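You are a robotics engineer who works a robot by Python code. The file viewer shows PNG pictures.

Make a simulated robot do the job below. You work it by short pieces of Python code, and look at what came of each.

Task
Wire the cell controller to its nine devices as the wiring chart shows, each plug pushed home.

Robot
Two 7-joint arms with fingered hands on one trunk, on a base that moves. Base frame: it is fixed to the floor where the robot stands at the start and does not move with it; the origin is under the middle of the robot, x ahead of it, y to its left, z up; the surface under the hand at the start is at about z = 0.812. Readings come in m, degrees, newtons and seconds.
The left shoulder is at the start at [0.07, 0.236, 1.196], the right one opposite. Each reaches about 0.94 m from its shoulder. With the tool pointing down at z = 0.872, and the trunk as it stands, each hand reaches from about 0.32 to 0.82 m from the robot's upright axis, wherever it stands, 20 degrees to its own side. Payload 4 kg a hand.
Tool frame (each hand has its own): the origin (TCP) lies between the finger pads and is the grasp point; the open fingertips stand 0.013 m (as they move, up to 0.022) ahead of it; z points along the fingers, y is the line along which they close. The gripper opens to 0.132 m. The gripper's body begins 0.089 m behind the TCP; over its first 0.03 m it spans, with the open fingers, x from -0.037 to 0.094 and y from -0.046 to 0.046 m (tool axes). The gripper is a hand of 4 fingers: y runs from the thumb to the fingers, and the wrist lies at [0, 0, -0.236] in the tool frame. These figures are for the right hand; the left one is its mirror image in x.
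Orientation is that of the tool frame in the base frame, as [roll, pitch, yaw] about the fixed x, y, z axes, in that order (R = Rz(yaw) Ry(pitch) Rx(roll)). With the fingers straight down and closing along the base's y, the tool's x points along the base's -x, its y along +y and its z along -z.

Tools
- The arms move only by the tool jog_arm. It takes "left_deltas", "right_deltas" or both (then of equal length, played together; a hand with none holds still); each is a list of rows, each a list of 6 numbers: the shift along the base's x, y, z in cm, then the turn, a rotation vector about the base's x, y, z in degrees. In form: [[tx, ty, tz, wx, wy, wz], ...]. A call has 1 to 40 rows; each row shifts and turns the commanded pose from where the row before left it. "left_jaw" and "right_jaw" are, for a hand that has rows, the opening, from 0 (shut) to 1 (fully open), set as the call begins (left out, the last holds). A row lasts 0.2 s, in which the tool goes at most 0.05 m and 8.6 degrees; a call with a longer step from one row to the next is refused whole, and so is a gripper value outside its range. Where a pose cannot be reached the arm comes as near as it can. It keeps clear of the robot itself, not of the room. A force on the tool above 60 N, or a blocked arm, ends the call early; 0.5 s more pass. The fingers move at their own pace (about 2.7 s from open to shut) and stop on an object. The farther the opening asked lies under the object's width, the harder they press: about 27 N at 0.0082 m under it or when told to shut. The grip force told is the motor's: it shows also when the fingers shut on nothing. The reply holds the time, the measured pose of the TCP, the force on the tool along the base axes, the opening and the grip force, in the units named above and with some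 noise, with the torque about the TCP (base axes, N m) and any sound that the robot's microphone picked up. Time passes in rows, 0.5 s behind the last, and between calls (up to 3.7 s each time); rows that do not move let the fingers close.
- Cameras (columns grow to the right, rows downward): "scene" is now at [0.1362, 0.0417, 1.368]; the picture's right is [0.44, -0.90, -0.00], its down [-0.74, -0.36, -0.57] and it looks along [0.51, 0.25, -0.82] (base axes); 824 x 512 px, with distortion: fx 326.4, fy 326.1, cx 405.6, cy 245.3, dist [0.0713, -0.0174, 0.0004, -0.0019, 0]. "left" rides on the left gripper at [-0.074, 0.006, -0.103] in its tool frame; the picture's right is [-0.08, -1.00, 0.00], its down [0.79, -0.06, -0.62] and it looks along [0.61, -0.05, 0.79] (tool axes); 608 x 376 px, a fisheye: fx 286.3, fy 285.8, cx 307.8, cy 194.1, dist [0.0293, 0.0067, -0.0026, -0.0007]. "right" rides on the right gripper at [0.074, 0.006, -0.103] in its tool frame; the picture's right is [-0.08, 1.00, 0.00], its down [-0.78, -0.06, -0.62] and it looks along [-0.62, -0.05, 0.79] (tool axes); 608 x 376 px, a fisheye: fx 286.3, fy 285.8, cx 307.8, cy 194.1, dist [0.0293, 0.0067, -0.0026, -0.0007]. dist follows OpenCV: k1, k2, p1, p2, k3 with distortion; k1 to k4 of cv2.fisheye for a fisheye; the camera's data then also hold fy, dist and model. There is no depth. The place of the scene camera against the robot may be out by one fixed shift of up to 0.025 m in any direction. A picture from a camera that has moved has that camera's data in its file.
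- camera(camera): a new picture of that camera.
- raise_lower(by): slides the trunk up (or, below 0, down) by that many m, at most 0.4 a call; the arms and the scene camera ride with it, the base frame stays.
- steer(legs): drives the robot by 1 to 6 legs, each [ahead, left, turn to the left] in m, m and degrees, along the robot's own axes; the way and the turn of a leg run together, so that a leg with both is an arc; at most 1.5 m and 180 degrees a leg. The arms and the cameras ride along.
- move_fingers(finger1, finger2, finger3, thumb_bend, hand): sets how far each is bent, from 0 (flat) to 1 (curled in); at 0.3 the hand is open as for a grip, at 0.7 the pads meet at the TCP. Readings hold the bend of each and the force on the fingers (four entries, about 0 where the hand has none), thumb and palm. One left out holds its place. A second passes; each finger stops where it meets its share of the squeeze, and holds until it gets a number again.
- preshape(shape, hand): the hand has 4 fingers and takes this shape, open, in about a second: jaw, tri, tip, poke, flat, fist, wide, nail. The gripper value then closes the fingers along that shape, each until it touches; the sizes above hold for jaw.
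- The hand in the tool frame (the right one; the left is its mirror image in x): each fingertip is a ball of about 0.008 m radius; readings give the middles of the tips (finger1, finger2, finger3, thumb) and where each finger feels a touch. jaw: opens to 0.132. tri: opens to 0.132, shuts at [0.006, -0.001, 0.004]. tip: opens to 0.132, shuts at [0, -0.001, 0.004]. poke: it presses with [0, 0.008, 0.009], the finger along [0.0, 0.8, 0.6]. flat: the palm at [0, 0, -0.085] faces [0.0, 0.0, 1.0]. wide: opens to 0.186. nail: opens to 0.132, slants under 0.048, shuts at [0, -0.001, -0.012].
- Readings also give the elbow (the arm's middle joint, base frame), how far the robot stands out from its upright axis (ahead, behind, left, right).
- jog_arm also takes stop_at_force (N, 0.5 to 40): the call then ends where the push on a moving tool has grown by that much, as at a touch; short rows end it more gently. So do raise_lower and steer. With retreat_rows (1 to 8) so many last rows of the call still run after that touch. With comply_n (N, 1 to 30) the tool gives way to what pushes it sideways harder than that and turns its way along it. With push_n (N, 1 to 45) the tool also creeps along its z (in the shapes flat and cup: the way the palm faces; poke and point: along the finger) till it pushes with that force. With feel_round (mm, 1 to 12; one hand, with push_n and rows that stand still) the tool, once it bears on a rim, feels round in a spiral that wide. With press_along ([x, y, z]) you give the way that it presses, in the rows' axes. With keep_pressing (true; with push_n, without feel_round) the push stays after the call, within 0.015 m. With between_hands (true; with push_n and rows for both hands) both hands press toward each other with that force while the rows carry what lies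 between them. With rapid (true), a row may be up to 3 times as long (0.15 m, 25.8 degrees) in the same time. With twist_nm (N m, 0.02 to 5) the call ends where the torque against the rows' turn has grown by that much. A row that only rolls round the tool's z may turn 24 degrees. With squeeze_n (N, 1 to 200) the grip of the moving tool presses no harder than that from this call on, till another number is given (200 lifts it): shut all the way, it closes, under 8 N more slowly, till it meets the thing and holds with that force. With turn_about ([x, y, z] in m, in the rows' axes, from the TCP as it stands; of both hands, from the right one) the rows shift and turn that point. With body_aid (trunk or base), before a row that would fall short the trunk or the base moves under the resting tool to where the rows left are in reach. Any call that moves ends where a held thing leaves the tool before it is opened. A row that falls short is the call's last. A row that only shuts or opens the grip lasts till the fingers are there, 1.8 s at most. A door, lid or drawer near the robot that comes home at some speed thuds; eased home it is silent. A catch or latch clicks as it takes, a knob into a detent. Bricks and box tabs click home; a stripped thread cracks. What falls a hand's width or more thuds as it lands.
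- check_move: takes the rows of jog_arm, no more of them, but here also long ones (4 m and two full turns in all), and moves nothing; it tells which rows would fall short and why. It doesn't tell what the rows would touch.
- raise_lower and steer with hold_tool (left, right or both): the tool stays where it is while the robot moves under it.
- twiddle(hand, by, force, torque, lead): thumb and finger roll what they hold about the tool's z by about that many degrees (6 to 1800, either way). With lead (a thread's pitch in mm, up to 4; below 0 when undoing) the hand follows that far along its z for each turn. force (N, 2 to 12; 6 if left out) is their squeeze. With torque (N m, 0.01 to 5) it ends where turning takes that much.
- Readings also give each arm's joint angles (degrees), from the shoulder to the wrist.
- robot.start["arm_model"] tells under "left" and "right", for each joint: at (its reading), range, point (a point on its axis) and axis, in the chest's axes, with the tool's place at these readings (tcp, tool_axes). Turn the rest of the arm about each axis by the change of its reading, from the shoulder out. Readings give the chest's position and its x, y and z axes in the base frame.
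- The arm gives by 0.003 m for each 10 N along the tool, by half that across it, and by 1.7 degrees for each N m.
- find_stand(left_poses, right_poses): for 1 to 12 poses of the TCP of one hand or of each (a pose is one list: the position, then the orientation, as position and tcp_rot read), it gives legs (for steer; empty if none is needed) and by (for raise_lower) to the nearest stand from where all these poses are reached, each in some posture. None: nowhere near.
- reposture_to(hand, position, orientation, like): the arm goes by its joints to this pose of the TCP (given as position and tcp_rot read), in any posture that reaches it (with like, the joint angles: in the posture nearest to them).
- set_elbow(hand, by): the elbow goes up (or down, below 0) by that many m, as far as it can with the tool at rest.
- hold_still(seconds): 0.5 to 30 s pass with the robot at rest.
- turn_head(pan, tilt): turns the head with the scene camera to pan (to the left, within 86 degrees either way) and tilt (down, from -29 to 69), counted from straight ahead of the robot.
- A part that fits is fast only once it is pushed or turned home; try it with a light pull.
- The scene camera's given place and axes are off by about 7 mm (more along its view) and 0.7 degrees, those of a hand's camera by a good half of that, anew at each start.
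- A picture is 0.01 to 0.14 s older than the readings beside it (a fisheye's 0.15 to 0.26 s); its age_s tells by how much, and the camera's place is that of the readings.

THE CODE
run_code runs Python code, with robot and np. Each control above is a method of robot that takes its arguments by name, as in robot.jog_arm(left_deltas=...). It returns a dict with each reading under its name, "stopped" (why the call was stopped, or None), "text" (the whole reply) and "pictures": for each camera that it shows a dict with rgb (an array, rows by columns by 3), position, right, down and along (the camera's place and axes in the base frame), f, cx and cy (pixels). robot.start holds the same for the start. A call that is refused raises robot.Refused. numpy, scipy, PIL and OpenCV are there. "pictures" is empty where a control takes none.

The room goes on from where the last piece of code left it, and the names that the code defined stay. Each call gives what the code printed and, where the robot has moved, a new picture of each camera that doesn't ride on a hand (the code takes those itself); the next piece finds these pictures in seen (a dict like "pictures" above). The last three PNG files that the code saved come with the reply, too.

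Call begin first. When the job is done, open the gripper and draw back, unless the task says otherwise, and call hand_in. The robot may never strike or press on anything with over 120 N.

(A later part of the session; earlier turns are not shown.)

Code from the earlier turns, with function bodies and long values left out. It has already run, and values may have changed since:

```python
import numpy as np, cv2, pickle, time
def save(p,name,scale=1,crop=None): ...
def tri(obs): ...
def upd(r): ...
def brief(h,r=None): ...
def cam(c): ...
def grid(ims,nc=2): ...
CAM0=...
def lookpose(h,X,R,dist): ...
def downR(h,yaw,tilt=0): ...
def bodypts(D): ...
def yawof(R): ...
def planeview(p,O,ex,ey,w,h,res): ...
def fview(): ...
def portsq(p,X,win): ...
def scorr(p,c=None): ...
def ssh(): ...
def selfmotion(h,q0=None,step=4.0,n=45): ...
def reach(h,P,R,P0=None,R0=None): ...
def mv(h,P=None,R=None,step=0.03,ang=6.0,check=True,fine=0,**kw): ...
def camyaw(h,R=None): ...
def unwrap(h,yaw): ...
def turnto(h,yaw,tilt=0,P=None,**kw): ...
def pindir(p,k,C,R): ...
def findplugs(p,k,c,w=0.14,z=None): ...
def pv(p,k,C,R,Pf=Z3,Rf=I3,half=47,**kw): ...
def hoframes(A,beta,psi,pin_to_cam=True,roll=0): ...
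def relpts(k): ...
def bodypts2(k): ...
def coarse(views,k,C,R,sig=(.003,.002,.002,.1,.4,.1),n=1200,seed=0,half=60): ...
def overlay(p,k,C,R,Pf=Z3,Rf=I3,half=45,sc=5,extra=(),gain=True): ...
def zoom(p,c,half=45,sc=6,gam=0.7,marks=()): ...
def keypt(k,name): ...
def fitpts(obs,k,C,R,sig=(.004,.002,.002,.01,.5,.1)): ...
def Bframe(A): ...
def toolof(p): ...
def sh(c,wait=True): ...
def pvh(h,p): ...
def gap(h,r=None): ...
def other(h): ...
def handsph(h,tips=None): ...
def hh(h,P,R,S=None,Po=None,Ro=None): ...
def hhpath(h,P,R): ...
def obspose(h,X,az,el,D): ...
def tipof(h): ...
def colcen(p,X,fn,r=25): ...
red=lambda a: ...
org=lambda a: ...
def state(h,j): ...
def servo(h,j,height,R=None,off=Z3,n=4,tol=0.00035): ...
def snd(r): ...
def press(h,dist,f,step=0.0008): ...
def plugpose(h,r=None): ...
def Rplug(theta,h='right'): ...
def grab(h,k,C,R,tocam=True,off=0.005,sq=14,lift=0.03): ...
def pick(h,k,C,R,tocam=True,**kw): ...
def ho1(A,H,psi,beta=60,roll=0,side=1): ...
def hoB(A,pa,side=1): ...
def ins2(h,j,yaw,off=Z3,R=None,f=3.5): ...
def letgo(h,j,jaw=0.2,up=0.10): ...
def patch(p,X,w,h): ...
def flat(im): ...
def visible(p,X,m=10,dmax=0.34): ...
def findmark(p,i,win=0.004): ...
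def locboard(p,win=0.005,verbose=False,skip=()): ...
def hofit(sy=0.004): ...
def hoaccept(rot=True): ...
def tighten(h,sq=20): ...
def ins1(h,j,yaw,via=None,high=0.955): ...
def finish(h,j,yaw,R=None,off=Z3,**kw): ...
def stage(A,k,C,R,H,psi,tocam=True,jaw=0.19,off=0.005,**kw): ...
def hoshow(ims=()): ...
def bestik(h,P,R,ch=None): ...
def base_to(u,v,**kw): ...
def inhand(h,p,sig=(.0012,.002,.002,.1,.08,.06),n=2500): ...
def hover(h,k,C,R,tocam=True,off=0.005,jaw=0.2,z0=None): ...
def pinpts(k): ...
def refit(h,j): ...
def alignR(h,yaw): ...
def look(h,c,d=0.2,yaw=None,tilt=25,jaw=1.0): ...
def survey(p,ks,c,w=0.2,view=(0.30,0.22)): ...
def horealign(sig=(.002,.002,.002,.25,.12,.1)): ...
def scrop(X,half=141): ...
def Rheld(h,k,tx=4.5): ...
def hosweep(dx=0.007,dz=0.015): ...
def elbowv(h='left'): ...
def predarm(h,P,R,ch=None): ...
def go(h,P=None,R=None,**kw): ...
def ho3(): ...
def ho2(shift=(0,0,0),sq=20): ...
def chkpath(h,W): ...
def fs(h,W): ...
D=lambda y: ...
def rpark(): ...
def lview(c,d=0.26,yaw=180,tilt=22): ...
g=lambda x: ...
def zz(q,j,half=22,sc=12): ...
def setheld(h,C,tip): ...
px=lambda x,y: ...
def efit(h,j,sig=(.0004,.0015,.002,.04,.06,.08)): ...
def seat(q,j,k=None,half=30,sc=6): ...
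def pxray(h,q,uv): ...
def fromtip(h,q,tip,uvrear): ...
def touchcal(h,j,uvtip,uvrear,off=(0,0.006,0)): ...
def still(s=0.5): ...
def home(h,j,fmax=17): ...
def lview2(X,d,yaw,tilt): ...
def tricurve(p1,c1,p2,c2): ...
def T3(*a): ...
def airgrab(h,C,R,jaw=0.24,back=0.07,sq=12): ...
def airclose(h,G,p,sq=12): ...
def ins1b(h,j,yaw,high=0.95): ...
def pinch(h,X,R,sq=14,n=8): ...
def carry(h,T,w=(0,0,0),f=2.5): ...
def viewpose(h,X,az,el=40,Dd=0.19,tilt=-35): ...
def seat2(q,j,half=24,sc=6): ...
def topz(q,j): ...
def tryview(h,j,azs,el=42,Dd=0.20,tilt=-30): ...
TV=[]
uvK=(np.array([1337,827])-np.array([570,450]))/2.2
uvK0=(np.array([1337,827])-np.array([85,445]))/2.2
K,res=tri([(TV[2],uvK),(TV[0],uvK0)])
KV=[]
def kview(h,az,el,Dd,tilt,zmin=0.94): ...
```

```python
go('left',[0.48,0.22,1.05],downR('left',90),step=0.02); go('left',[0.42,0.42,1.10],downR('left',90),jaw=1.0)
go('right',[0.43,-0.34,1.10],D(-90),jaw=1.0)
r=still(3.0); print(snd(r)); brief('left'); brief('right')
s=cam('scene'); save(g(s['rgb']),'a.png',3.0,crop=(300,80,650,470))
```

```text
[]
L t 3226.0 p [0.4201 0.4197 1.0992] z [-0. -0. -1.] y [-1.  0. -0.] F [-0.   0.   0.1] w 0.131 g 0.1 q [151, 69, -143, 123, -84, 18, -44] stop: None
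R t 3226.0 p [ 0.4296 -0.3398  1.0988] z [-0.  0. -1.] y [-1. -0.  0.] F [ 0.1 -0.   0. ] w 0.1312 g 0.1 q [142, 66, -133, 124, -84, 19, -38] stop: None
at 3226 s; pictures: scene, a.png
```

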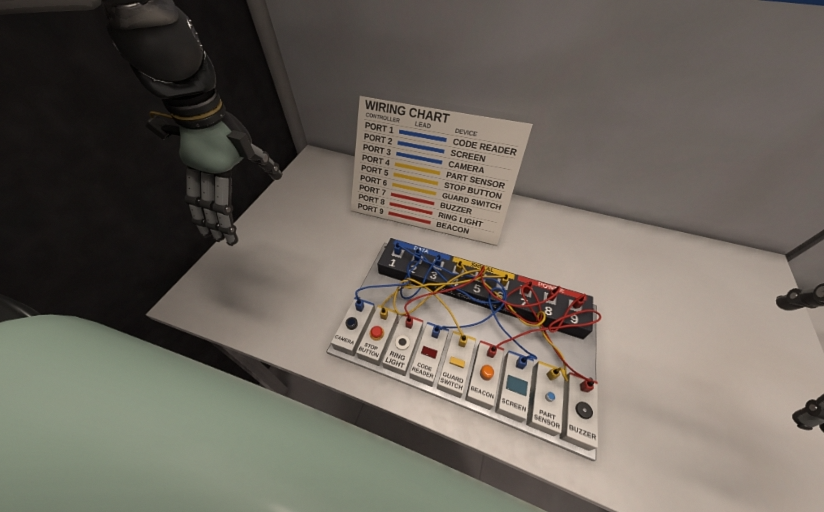

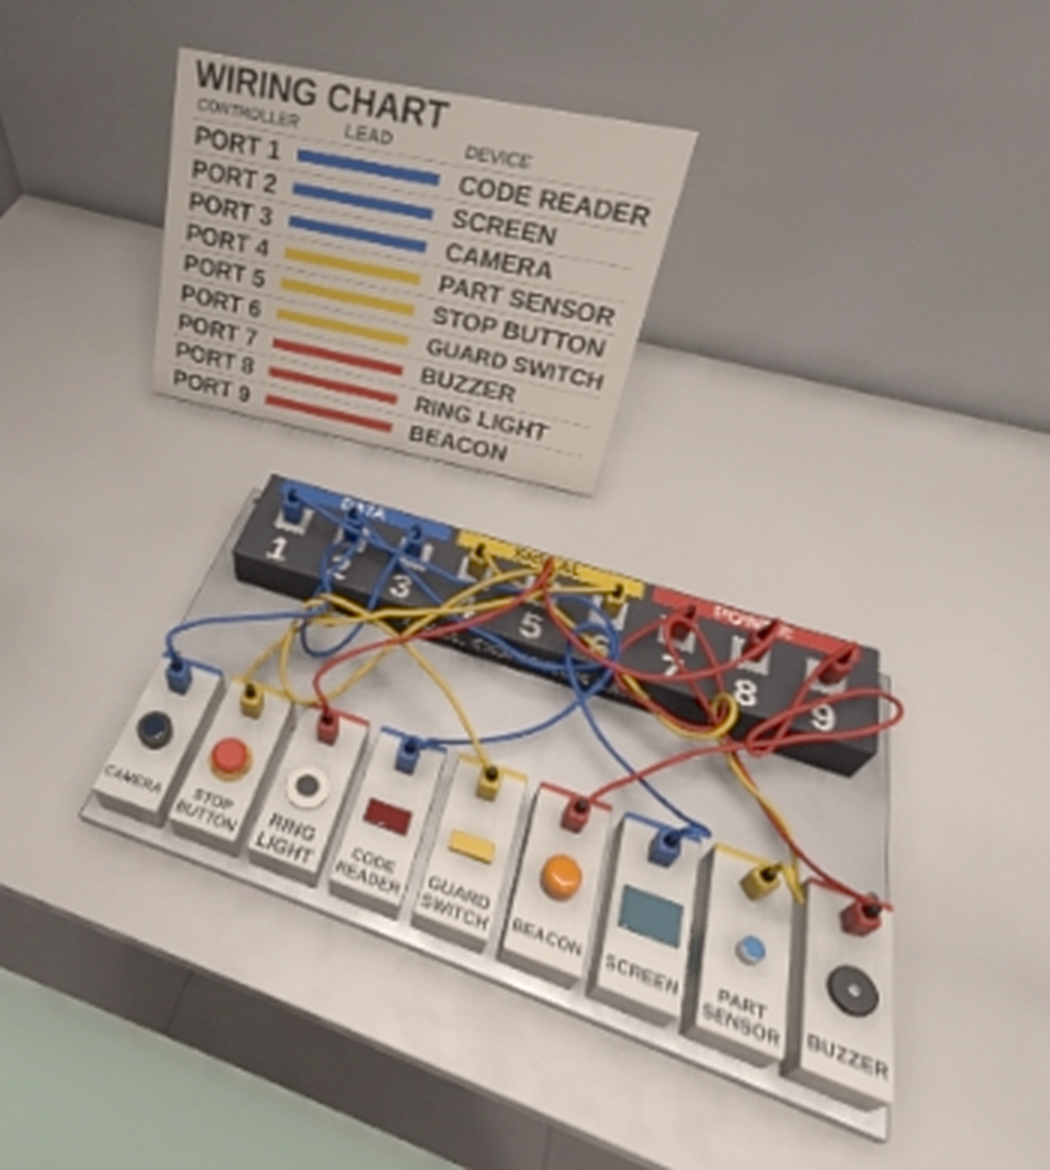

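Request:
hand_in()

```text
Handed in.
```

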